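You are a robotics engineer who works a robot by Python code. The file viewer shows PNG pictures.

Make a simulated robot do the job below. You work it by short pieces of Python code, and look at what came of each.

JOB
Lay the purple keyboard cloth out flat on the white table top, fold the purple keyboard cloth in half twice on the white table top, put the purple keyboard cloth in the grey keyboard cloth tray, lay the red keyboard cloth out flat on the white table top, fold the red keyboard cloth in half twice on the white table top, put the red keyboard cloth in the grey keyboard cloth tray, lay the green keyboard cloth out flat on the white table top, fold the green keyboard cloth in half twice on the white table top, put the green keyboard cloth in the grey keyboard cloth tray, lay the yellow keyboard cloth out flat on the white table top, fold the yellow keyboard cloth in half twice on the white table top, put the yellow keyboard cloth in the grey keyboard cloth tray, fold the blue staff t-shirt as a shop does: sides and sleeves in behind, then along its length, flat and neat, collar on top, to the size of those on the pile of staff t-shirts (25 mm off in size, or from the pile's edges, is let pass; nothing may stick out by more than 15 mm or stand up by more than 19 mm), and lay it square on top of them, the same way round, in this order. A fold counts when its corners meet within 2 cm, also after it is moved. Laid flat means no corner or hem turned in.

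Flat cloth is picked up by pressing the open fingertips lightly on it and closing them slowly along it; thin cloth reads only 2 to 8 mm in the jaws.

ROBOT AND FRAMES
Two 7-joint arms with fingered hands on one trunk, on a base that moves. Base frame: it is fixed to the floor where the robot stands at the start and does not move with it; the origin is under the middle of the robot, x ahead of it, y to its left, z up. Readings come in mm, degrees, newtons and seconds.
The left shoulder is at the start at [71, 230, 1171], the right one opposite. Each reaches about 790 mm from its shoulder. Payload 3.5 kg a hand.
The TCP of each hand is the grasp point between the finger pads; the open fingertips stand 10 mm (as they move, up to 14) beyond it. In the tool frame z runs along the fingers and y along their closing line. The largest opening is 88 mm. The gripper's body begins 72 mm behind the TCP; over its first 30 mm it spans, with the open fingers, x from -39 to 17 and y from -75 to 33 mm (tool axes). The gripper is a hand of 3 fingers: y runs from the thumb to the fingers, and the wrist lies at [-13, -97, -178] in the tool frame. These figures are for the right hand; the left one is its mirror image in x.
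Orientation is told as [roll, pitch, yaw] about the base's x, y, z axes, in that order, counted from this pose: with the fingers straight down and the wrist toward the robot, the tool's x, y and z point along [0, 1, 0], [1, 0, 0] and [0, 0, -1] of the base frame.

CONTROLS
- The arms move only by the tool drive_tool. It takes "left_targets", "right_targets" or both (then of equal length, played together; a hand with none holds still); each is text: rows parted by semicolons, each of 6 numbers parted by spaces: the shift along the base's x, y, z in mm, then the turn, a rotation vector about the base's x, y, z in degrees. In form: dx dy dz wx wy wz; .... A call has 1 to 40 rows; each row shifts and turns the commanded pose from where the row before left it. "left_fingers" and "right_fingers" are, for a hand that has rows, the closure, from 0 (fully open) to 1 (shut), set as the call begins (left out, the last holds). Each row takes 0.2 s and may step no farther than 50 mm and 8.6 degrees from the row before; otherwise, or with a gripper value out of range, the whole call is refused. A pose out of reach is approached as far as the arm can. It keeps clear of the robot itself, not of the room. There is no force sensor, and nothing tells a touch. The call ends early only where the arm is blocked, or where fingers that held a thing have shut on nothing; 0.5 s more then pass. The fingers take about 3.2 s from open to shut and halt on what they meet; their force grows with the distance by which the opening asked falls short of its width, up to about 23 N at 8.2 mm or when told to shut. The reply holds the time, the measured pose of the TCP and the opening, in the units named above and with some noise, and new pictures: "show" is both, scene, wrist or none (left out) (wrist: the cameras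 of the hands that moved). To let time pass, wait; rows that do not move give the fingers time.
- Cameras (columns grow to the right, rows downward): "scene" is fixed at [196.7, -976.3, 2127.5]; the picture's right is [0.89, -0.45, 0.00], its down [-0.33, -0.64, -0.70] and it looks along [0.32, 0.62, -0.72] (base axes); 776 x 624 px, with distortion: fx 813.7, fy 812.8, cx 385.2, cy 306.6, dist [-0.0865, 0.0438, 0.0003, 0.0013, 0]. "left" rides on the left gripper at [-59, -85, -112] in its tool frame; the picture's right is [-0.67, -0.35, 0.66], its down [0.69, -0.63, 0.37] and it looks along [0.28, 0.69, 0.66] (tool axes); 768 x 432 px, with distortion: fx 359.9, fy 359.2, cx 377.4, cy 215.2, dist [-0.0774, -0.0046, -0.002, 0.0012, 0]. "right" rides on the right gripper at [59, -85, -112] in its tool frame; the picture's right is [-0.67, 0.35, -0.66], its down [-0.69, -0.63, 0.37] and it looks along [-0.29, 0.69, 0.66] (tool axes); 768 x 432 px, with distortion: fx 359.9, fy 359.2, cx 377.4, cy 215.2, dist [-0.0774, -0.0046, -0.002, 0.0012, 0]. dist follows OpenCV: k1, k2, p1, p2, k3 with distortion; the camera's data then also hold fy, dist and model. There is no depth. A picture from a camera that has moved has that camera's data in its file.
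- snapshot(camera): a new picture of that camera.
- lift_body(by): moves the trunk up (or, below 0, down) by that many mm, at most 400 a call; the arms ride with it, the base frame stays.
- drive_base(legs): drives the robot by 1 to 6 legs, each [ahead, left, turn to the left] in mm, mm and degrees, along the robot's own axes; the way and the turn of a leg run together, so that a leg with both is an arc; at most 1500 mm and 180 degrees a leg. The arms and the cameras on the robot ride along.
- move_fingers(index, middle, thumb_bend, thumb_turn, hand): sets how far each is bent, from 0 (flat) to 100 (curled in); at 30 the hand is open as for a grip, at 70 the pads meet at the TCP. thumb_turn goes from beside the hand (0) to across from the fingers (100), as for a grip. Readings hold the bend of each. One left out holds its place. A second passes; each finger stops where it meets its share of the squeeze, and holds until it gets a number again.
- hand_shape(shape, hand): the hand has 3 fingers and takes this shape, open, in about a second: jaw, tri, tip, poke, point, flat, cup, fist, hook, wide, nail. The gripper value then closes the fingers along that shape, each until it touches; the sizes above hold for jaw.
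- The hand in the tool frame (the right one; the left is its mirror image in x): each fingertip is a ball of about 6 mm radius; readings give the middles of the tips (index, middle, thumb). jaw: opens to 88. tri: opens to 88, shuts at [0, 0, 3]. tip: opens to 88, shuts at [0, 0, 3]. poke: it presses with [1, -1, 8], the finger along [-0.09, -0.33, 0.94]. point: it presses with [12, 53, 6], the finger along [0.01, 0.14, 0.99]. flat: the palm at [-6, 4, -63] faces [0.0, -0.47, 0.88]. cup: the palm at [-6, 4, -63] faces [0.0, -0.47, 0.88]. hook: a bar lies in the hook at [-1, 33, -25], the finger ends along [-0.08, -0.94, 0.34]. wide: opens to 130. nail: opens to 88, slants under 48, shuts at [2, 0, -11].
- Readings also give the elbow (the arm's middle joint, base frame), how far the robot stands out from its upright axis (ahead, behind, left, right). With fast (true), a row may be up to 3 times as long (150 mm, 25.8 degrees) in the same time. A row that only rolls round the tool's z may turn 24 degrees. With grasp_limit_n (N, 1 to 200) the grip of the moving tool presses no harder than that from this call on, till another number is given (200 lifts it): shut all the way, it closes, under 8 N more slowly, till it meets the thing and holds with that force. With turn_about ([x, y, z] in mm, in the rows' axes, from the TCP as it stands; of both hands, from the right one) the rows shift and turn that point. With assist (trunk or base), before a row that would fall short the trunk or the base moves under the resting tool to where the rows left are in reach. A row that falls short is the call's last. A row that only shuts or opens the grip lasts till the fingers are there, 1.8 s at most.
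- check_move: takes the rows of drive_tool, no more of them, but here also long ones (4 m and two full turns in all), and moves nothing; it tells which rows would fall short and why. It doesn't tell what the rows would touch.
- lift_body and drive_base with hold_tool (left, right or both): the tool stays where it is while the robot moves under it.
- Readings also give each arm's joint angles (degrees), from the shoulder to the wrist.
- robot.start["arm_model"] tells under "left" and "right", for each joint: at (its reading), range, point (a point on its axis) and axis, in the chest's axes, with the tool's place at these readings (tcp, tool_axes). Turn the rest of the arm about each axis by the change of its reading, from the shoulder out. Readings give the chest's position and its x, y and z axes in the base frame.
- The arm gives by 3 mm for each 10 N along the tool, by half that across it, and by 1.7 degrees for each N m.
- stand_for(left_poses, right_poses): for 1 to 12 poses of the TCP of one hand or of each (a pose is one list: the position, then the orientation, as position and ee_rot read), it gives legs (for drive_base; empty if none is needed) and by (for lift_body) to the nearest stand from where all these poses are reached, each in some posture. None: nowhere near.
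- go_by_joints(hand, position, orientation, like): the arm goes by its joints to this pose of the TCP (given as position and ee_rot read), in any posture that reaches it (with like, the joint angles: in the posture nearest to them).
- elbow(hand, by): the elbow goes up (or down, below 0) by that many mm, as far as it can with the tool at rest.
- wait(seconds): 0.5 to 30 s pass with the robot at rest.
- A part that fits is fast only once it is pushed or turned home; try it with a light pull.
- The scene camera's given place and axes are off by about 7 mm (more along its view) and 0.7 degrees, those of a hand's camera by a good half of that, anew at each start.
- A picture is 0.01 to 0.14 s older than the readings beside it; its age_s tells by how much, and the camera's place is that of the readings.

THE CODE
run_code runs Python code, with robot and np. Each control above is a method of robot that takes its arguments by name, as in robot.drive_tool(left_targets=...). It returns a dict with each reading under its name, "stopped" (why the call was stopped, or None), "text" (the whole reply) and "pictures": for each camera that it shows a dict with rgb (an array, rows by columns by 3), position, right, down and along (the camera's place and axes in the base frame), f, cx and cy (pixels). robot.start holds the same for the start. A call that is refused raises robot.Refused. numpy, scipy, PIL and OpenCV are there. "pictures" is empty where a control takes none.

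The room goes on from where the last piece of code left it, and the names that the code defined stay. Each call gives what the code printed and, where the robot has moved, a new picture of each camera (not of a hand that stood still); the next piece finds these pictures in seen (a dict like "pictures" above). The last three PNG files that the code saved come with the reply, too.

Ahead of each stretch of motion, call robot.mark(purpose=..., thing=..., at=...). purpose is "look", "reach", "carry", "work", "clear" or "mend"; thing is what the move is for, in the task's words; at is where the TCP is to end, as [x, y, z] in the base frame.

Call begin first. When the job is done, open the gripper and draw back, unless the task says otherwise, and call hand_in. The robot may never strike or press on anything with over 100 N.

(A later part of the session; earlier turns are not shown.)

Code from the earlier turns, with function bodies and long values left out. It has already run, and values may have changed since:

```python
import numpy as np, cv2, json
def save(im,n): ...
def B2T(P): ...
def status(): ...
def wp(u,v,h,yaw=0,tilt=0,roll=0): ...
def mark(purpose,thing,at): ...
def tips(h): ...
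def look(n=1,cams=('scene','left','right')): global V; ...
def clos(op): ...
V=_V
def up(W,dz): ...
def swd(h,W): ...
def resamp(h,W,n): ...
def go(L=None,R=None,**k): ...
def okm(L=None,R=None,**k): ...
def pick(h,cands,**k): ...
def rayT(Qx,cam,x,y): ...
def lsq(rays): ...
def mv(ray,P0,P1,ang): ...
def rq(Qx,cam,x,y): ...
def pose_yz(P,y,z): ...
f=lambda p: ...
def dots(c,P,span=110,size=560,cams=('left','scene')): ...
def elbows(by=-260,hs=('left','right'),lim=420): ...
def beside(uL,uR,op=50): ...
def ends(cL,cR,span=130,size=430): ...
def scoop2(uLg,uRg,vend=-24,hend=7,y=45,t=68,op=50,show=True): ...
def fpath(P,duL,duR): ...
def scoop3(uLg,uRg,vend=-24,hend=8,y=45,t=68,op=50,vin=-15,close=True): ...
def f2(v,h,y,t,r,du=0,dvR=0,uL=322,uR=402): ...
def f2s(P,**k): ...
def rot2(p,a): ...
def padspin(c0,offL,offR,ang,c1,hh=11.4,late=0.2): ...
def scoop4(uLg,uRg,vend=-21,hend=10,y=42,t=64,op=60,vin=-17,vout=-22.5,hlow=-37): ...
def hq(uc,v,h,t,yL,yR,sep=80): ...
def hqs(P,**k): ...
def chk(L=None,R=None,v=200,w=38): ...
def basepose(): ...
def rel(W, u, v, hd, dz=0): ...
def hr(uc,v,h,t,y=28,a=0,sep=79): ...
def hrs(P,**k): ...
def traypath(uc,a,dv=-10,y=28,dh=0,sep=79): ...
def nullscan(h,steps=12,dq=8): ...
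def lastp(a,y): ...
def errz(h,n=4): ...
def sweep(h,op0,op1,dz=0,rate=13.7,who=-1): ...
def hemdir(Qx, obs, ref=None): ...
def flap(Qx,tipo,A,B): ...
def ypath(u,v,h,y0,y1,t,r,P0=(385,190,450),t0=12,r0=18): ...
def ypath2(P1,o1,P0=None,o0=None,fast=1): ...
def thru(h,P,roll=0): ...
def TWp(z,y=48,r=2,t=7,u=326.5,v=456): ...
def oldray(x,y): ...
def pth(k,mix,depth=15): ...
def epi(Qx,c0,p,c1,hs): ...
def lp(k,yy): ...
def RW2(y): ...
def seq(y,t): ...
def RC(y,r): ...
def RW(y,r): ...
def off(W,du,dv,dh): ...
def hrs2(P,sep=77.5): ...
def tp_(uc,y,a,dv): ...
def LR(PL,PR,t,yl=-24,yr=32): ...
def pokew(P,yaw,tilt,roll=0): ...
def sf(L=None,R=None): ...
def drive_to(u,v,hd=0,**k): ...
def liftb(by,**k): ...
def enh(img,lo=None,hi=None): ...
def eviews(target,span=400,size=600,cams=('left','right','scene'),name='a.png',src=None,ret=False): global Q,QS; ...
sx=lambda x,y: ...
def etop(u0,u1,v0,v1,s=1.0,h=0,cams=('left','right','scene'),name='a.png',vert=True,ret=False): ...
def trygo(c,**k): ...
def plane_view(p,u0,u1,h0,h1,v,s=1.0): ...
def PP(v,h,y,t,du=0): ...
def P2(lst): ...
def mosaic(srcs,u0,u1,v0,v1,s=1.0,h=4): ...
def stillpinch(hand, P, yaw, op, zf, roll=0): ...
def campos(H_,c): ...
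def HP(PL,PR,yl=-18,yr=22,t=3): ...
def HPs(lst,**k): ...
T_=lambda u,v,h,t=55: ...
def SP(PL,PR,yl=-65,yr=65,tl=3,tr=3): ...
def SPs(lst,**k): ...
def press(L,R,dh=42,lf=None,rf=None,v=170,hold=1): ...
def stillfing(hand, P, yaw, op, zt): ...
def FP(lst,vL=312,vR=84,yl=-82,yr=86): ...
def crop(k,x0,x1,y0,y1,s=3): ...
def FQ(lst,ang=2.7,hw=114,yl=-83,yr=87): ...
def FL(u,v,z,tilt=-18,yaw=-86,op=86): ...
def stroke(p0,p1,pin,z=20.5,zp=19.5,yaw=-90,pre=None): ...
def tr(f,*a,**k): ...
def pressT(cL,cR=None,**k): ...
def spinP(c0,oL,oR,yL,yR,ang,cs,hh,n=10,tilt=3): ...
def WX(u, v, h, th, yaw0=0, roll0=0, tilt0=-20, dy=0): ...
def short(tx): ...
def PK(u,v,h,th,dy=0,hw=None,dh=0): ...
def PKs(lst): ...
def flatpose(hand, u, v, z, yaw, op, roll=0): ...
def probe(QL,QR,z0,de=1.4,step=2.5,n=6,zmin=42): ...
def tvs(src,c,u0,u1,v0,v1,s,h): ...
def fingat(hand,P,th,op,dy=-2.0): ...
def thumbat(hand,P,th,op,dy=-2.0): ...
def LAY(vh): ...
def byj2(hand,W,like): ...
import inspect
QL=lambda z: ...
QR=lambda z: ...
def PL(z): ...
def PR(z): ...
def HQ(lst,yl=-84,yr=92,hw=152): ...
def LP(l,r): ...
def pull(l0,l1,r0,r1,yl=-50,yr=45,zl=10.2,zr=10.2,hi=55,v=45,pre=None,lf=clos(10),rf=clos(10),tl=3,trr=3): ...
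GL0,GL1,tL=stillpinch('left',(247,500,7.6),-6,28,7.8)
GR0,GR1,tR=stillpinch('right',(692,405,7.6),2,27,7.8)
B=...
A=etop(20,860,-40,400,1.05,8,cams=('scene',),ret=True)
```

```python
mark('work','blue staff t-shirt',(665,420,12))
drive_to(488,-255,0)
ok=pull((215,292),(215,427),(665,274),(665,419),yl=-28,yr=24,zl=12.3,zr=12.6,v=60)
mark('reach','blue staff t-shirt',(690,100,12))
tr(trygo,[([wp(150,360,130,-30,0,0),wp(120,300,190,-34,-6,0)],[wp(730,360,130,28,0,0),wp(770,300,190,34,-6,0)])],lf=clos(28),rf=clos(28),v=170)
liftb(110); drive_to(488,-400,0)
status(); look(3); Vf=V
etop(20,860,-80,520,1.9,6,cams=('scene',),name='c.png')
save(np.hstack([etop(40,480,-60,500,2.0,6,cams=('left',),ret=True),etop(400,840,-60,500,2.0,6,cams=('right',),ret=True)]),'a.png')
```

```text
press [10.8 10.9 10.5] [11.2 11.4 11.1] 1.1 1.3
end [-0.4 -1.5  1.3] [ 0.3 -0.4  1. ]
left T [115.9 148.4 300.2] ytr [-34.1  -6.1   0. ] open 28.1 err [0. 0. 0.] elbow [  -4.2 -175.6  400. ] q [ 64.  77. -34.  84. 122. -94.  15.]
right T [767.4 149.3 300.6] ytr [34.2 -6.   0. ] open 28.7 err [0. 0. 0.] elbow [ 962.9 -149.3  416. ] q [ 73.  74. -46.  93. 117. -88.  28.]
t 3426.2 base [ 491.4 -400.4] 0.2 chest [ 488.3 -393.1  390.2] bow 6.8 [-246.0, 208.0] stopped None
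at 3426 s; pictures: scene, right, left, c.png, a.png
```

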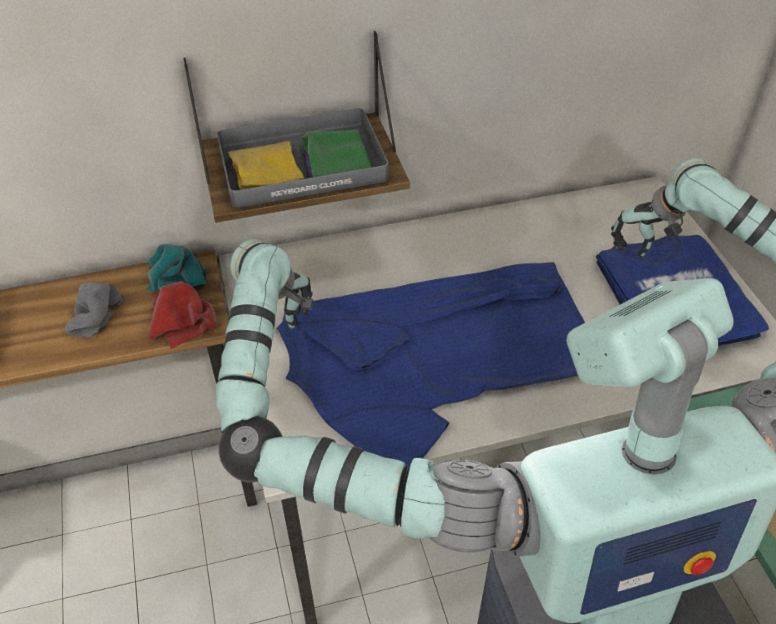

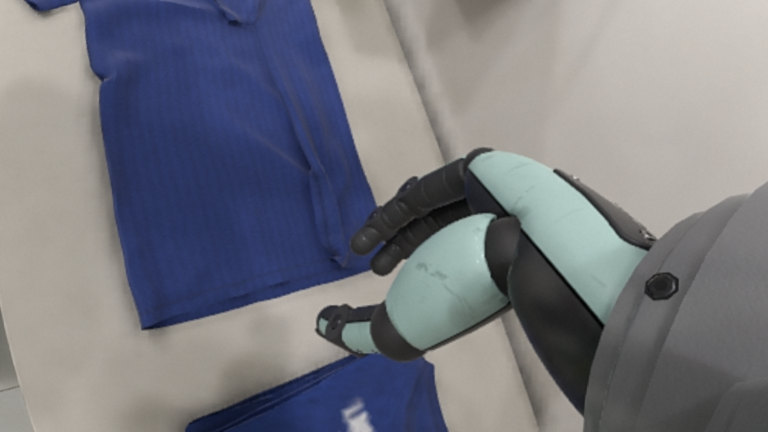

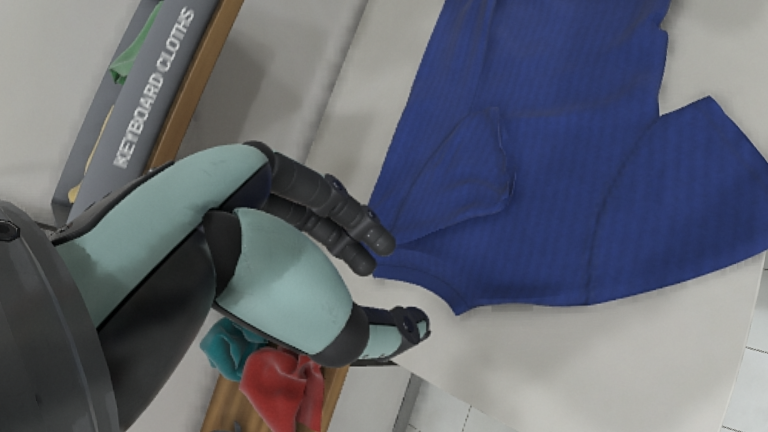

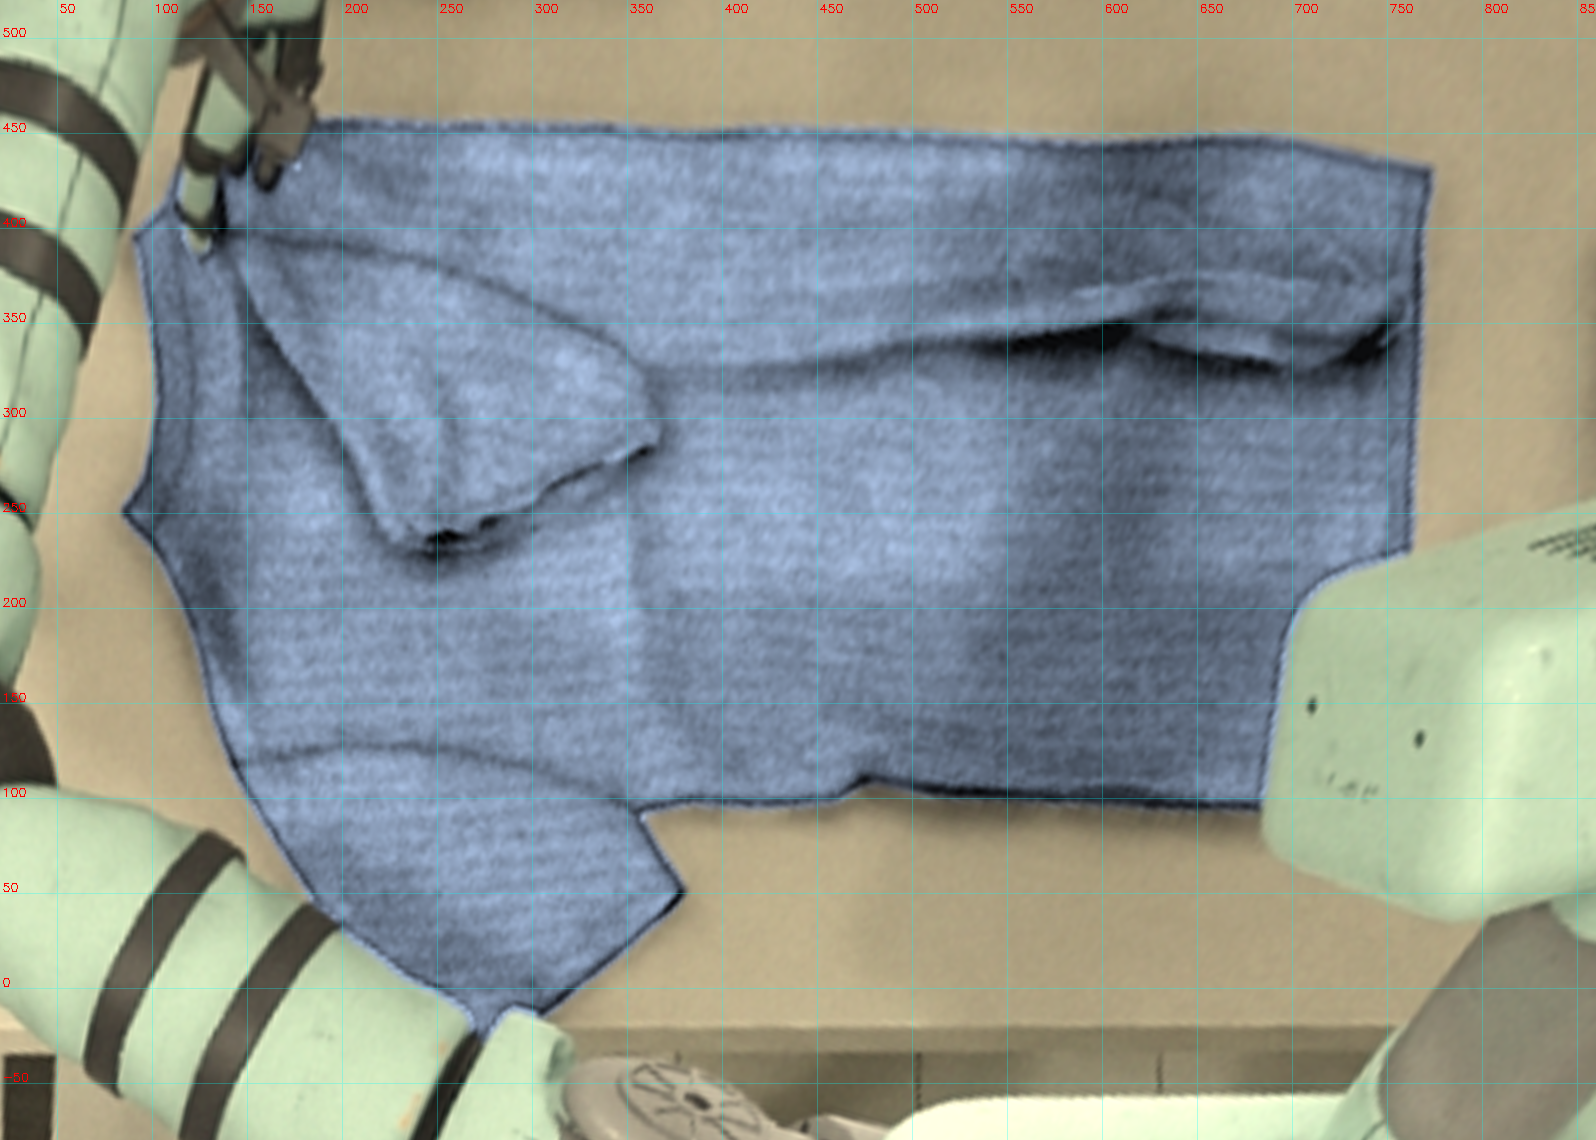

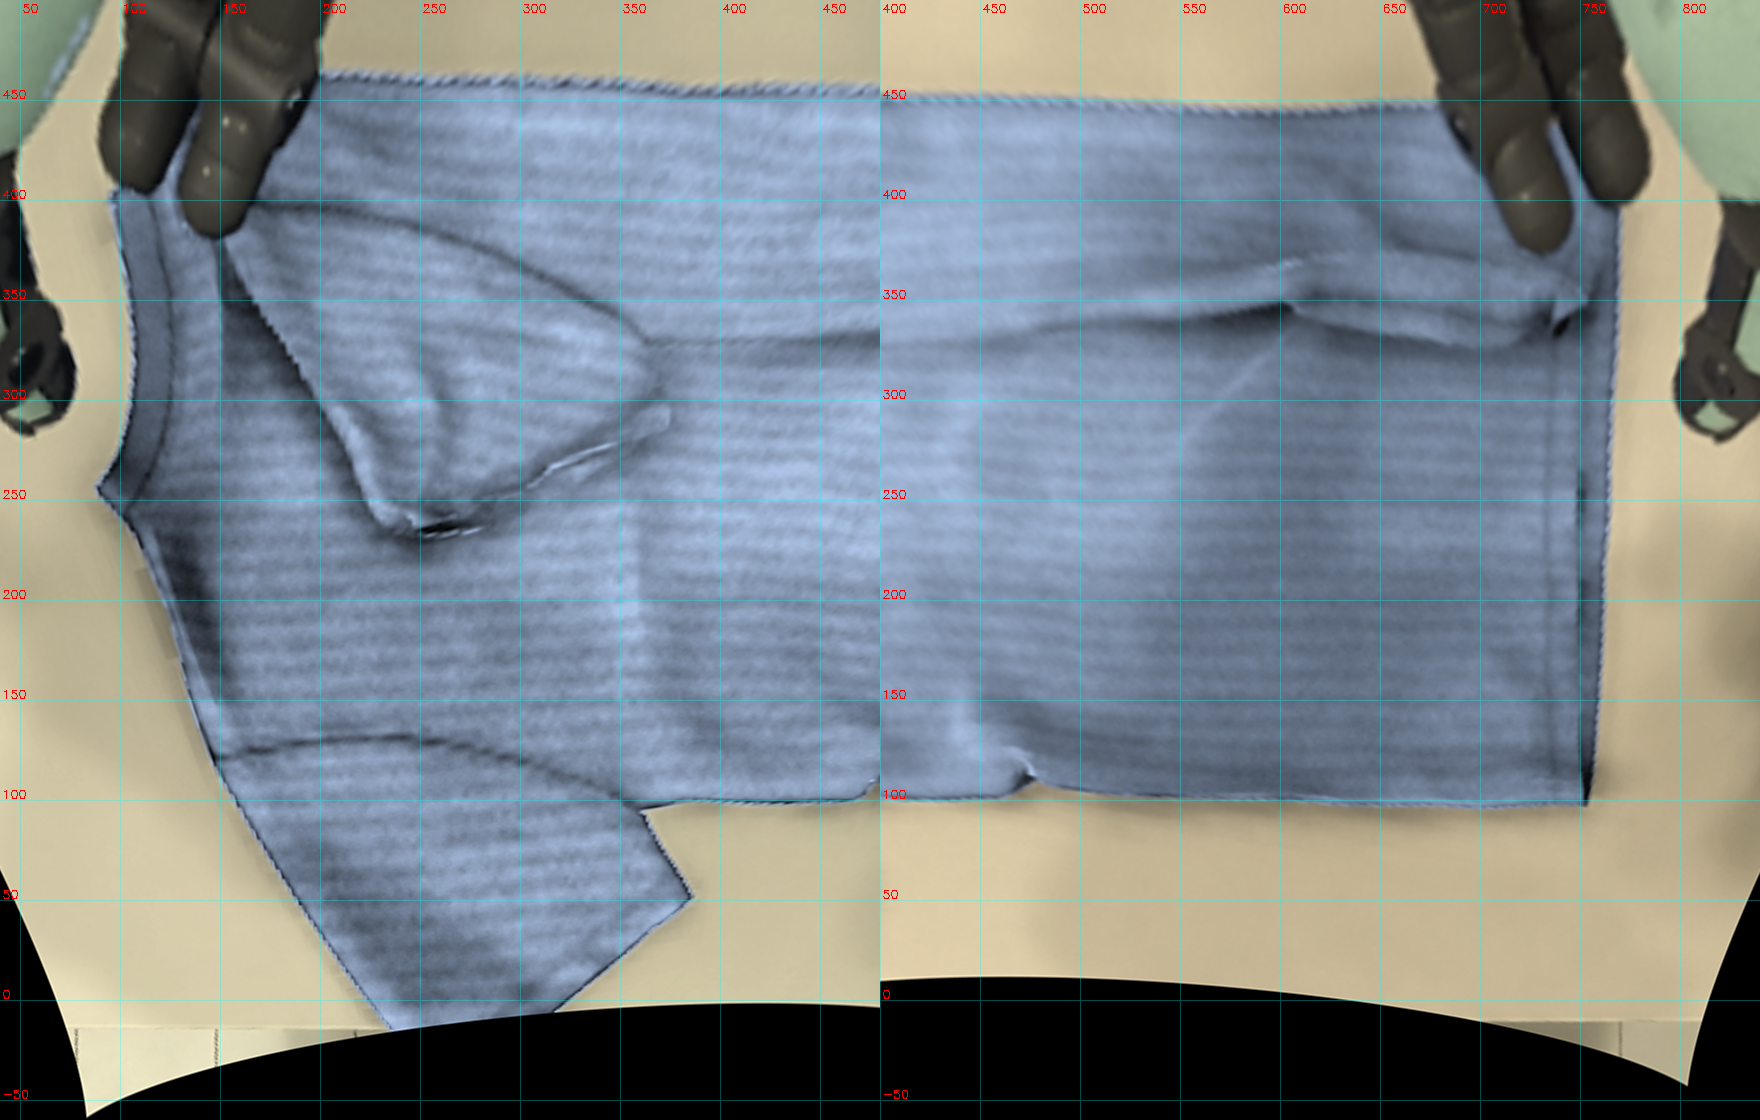

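```python
mark('reach','blue staff t-shirt',(690,121,11))
drive_to(490,-352,0)
GL0,GL1,tL=stillfing('left',(270,33,7.7),-6,27,7.6); GR0,GR1,tR=stillfing('right',(688,128,7.9),2,28,6.3)
print(tL,tR,B2T(GL0[0]),B2T(GR0[0]))
trygo([([wp(200,90,150,-20,-4,0),up(GL0,40),up(GL0,9),GL0],[wp(730,140,150,18,-2,0),up(GR0,40),up(GR0,9),GR0])],lf=clos(27),rf=clos(28),v=[190,150,70,25],hold=1)
print(tips('left'),tips('right'),errz('left'),errz('right'))
look(1); A=np.hstack([eviews((268,12,6),span=160,size=600,cams=('left',),ret=True),eviews((688,108,6),span=160,size=600,cams=('right',),ret=True)])
tr(go,L=GL1,R=GR1,lf=1.0,rf=1.0,v=13,ease=False,hold=4)
print(tips('left'),tips('right'))
mark('work','blue staff t-shirt',(690,248,22))
tr(go,L=wp(268,37,62,-6,0,0),R=wp(689,127,34,2,2,0),v=50,hold=1)
status(); look(2)
B=np.hstack([eviews((275,55,40),span=220,size=600,cams=('left',),ret=True),eviews((685,130,25),span=200,size=600,cams=('right',),ret=True)])
save(np.vstack([A,B]),'a.png')
```

```text
2.600000000000392 4.8000000000004235 [269.9  13.   10.1] [686.7 107.4   9.5]
[[276.4  28.4   9.6]
 [263.8  29.6   9.6]
 [268.6 -10.    8.8]] [[680.9 124.5  10.5]
 [694.7 125.4  11. ]
 [687.5  83.6   7.9]] [-0.  -3.2  1.7] [-0.  -3.1  2.5]
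[[276.4  21.9   9.2]
 [262.7  22.8   7.8]
 [269.1  23.8   8.9]] [[680.  123.6   8.8]
 [694.  120.5   8.4]
 [684.4 113.3   7.8]]
left T [268.   34.6  63.2] ytr [-6.2  0.3  0.3] open 0.0 err [-0.  -2.4  1.2] elbow [  -5.5 -203.4  250. ] q [ 25.  63. -44. 135.  48. -88.  90.]
right T [688.4 123.6  34.6] ytr [ 2.   2.3 -0.1] open 0.0 err [-0.6 -3.4  0.6] elbow [ 944.3 -133.7  255. ] q [ 41.  57. -57. 116.  44. -80.  93.]
t 3437.5 base [ 488.1 -354.1] 0.0 chest [ 486.5 -344.6  389.5] bow 6.8 [-246.0, 208.0] stopped None
at 3438 s; pictures: scene, right, left, a.png
```

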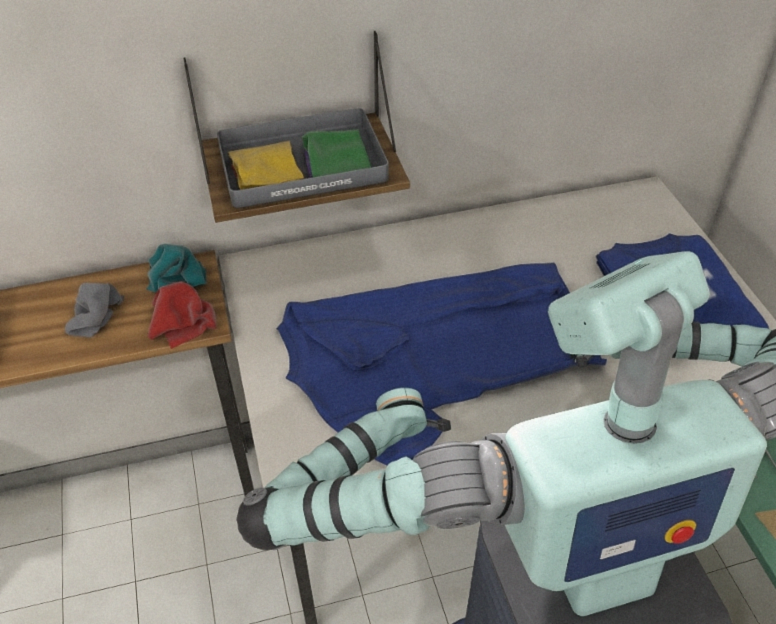

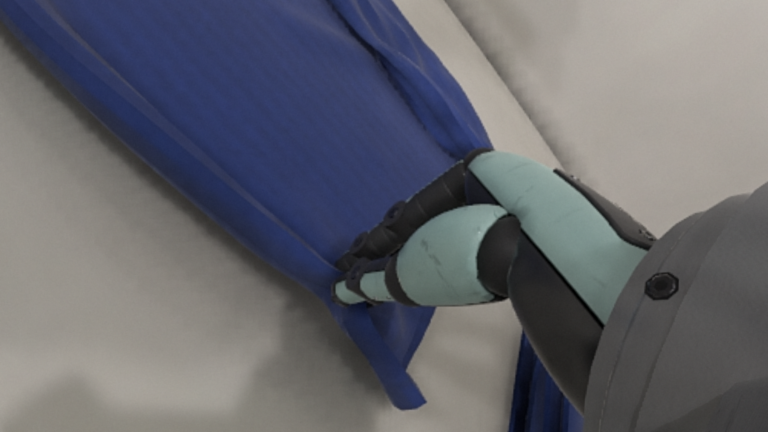

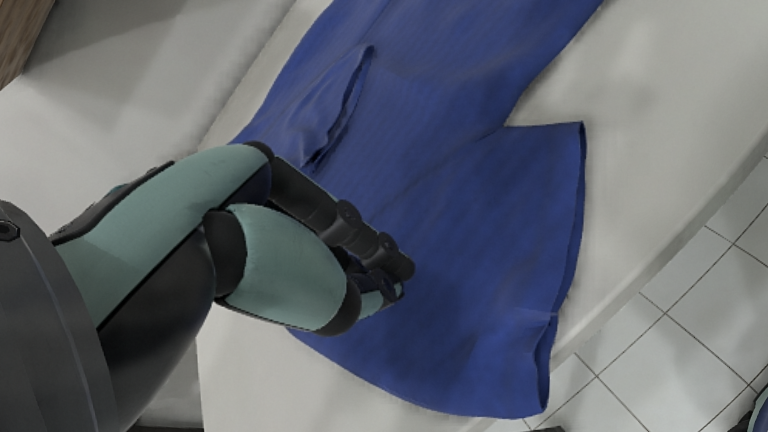

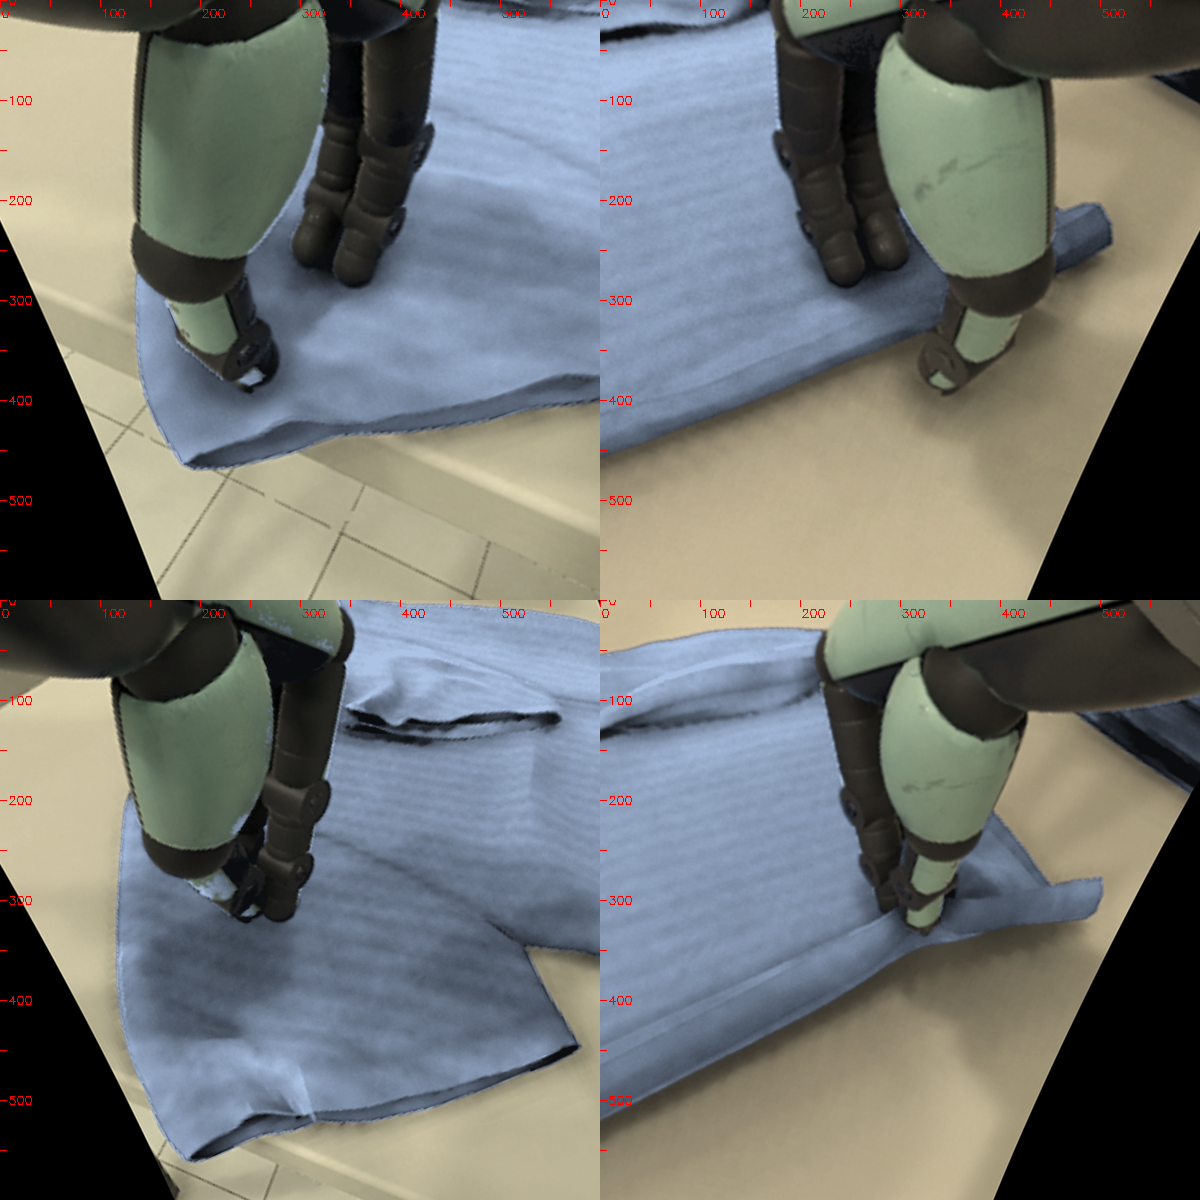

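```python
mark('mend','blue staff t-shirt',(270,40,11))
GL0,GL1,tL=stillfing('left',(272,48,8.3),-6,32,6.4)
trygo([([up(GL0,30),up(GL0,9),GL0],None)],lf=clos(32),v=[40,30,22],hold=2)
print(tips('left'),errz('left'))
tr(go,L=up(GL1,-0.6),lf=1.0,v=13,ease=False,hold=4)
print(tips('left'))
mark('work','blue staff t-shirt',(690,248,22))
tr(go,L=wp(270,50,62,-6,0,0),v=50,hold=1)
status(); look(2)
save(eviews((275,55,40),span=220,size=700,cams=('left',),ret=True),'a.png')
```

```text
[[278.8  43.3  10.8]
 [265.1  45.6  12. ]
 [269.1   0.9   8.3]] [-0.  -3.3  3.1]
[[280.2  40.7   9.7]
 [265.3  41.9   8.6]
 [272.6  30.9   9. ]]
left T [271.   47.7  63.2] ytr [-6.2  0.4  0.3] open 0.0 err [ 1.  -2.3  1.2] elbow [  -0.7 -192.2  251. ] q [ 27.  62. -45. 133.  49. -87.  89.]
right T [688.4 123.6  34.6] ytr [ 2.   2.3 -0.1] open 0.0 err [-0.6 -3.4  0.6] elbow [ 944.3 -133.7  255. ] q [ 41.  57. -57. 116.  44. -79.  93.]
t 3444.6 base [ 488.1 -354.1] 0.0 chest [ 486.6 -344.7  390.1] bow 6.8 [-246.0, 208.0] stopped None
at 3445 s; pictures: scene, left, a.png
```

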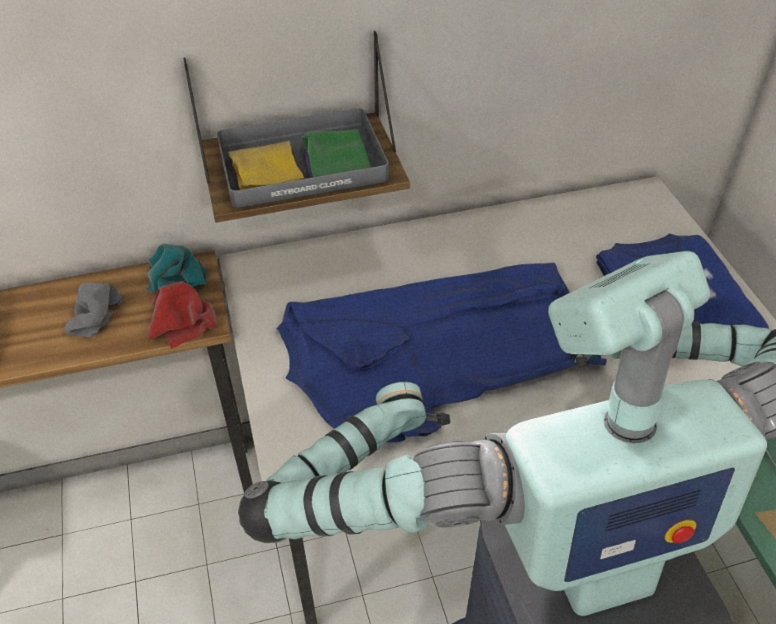

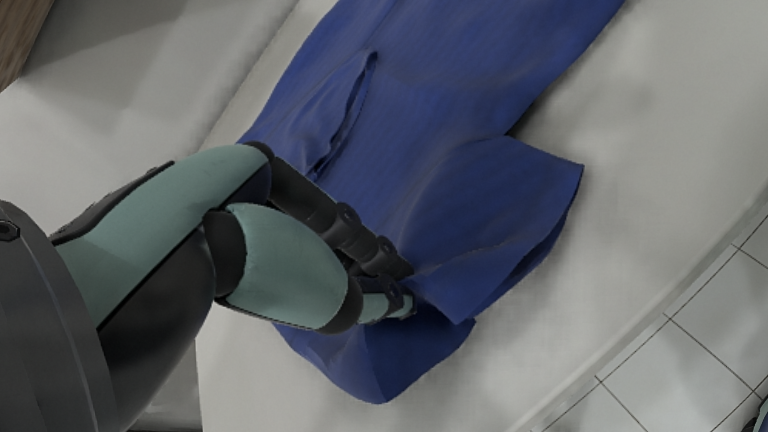

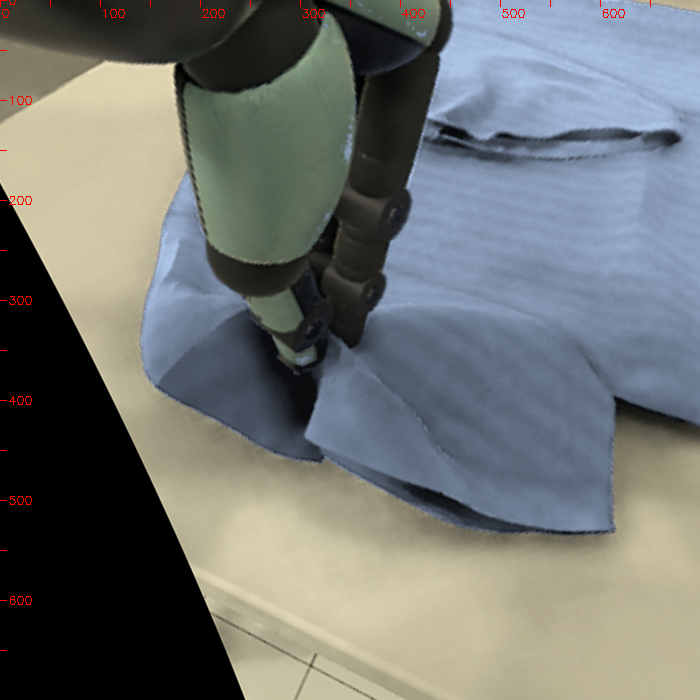

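```python
trygo([([wp(270,85,112,-6,0,0),wp(270,148,128,-6,-2,0)],[wp(690,134,47,2,0,0),wp(690,146,54,2,-2,0)])],v=80,w=25)
drive_to(488,-264,0); status()
trygo([([wp(270,298,88,-6,t+4,0),wp(270,330,50,-6,t,0),wp(270,343,28,-6,t,0)],[wp(691,243,46,2,-8,0),wp(692,248,34,2,-12,0),wp(693,251,22,2,-15,0)]) for t in(-12,-4,4)],v=[85,65,40],w=25,hold=2)
status(); look(3)
etop(20,860,100,520,1.9,8,cams=('scene',),name='c.png')
save(np.hstack([enh(V['left']['rgb']),enh(V['right']['rgb'])]),'a.png')
```

```text
left T [270.3 232.6 128.8] ytr [-6.2 -2.   0. ] open 0.0 err [0. 0. 0.] elbow [ 22.9 -36.1 283. ] q [ 46.  60. -41. 117.  70. -90.  80.]
right T [688.9 229.9  54.5] ytr [ 1.9 -1.8 -0.1] open 0.0 err [0. 0. 0.] elbow [938.5 -27.7 271. ] q [ 46.  57. -56. 113.  55. -82.  89.]
t 3448.9 base [ 490.  -264.5] 0.2 chest [ 486.4 -256.3  390.1] bow 6.8 [-246.0, 208.0] stopped None
left T [269.6 341.8  28.3] ytr [ -6.1 -11.8   0. ] open 0.0 err [-0.4 -1.2  0.3] elbow [116.4  29.4 253. ] q [ 56.  39. -47.  70.  70. -77.  52.]
right T [693.4 250.7  22.3] ytr [  2.  -14.8   0.2] open 0.0 err [ 0.4 -0.3  0.3] elbow [910.    1.1 269. ] q [ 52.  51. -58.  95.  71. -81.  76.]
t 3453.0 base [ 490.1 -264.8] 0.2 chest [ 486.6 -256.8  390.1] bow 6.8 [-246.0, 208.0] stopped None
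at 3453 s; pictures: scene, right, left, c.png, a.png
```

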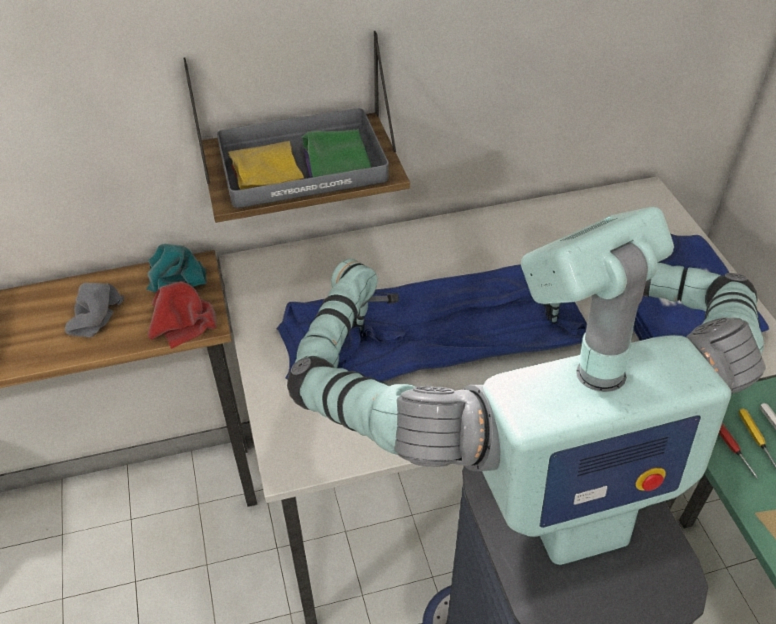

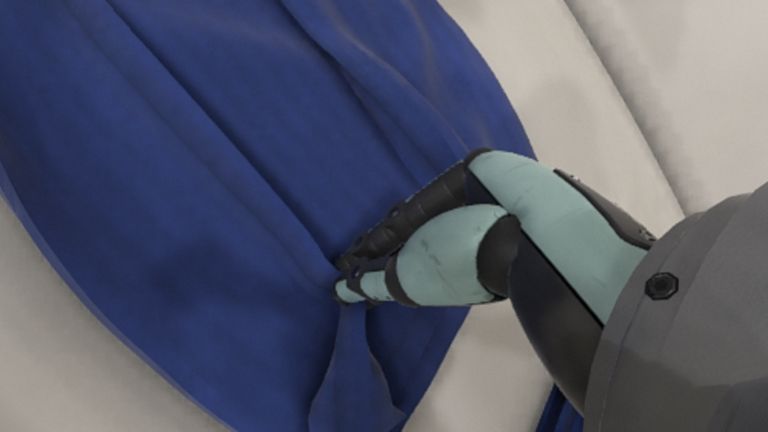

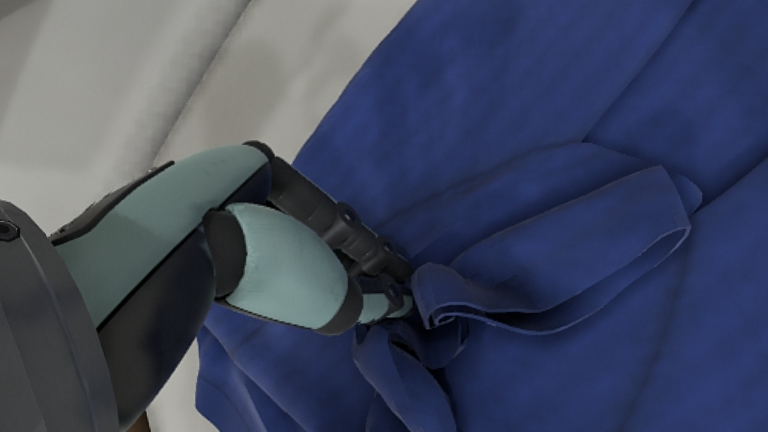

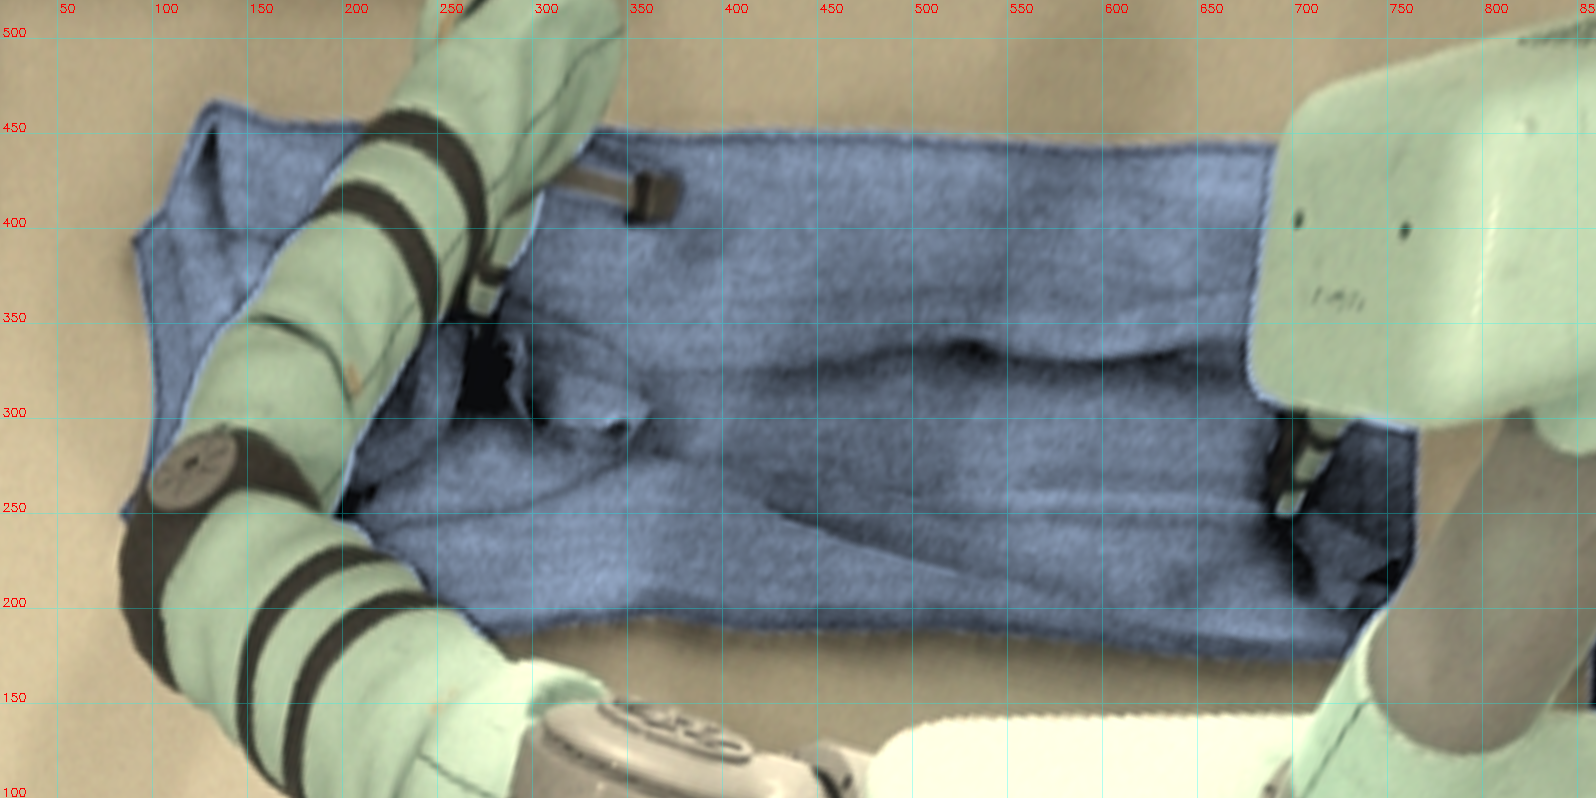

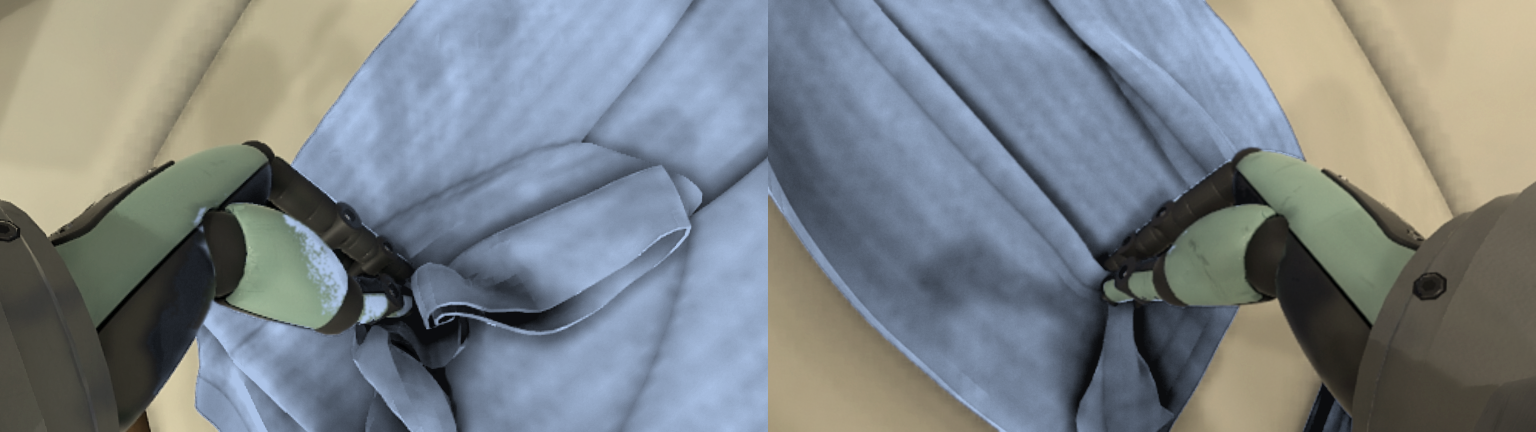

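```python
print(inspect.currentframe().f_code.co_filename); status()
tr(go,L=wp(269,361,26,-6,-12,0),R=wp(700,290,21,2,-15,0),v=35,hold=1)
look(1); A=etop(20,860,100,520,1.0,8,cams=('scene',),ret=True)
mark('clear','blue staff t-shirt',(730,340,100))
tr(go,L=wp(269,370,26,-6,-10,0),R=wp(701,298,21,2,-10,0),lf=clos(26),rf=clos(26),v=8,ease=False,hold=2)
tr(trygo,[([wp(268,400,24,-6,t,0),wp(268,vv,28,-6,t,0)],[wp(712,316,21,2,-5,0),wp(722,334,26,2,-2,0)]) for vv,t in((428,-2),(420,2),(410,4))],v=45)
mark('reach','blue staff t-shirt',(740,230,16))
tr(trygo,[([wp(255,410,80,-10,2,0),wp(140,330,150,-34,-2,0),wp(85,290,195,-44,-6,0)],[wp(730,335,80,8,0,0),wp(790,300,150,35,-2,0),wp(815,280,195,48,-6,0)])],v=160,hold=1)
status(); look(3); Vf=V
etop(20,860,100,520,1.9,8,cams=('scene',),name='c.png')
save(np.hstack([etop(40,480,130,500,2.0,10,cams=('left',),ret=True),etop(400,840,130,500,2.0,8,cams=('right',),ret=True)]),'a.png')
```

```text
code900
left T [269.6 341.8  28.3] ytr [ -6.1 -11.8   0. ] open 0.0 err [-0.4 -1.2  0.3] elbow [116.4  29.4 253. ] q [ 56.  39. -47.  70.  70. -77.  52.]
right T [693.4 250.7  22.3] ytr [  2.  -14.8   0.2] open 0.0 err [ 0.4 -0.3  0.3] elbow [910.    1.1 269. ] q [ 52.  51. -58.  95.  71. -81.  76.]
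t 3453.0 base [ 490.1 -264.8] 0.2 chest [ 486.6 -256.8  390.1] bow 6.8 [-246.0, 208.0] stopped None
left T [ 84.2 289.6 195.6] ytr [-44.   -5.9   0.1] open 26.7 err [-0.8 -0.4  0.6] elbow [ -3.  -44.5 342. ] q [ 51.  70. -29.  76. 119. -88.  -9.]
right T [815.5 280.6 194.8] ytr [47.9 -5.9 -0.1] open 27.2 err [ 0.5  0.6 -0.2] elbow [976.2 -37.2 367. ] q [ 58.  73. -44.  88. 119. -77.  -4.]
t 3462.0 base [ 490.1 -264.8] 0.2 chest [ 486.4 -257.   390.1] bow 6.8 [-246.0, 208.0] stopped None
at 3462 s; pictures: scene, right, left, c.png, a.png
```

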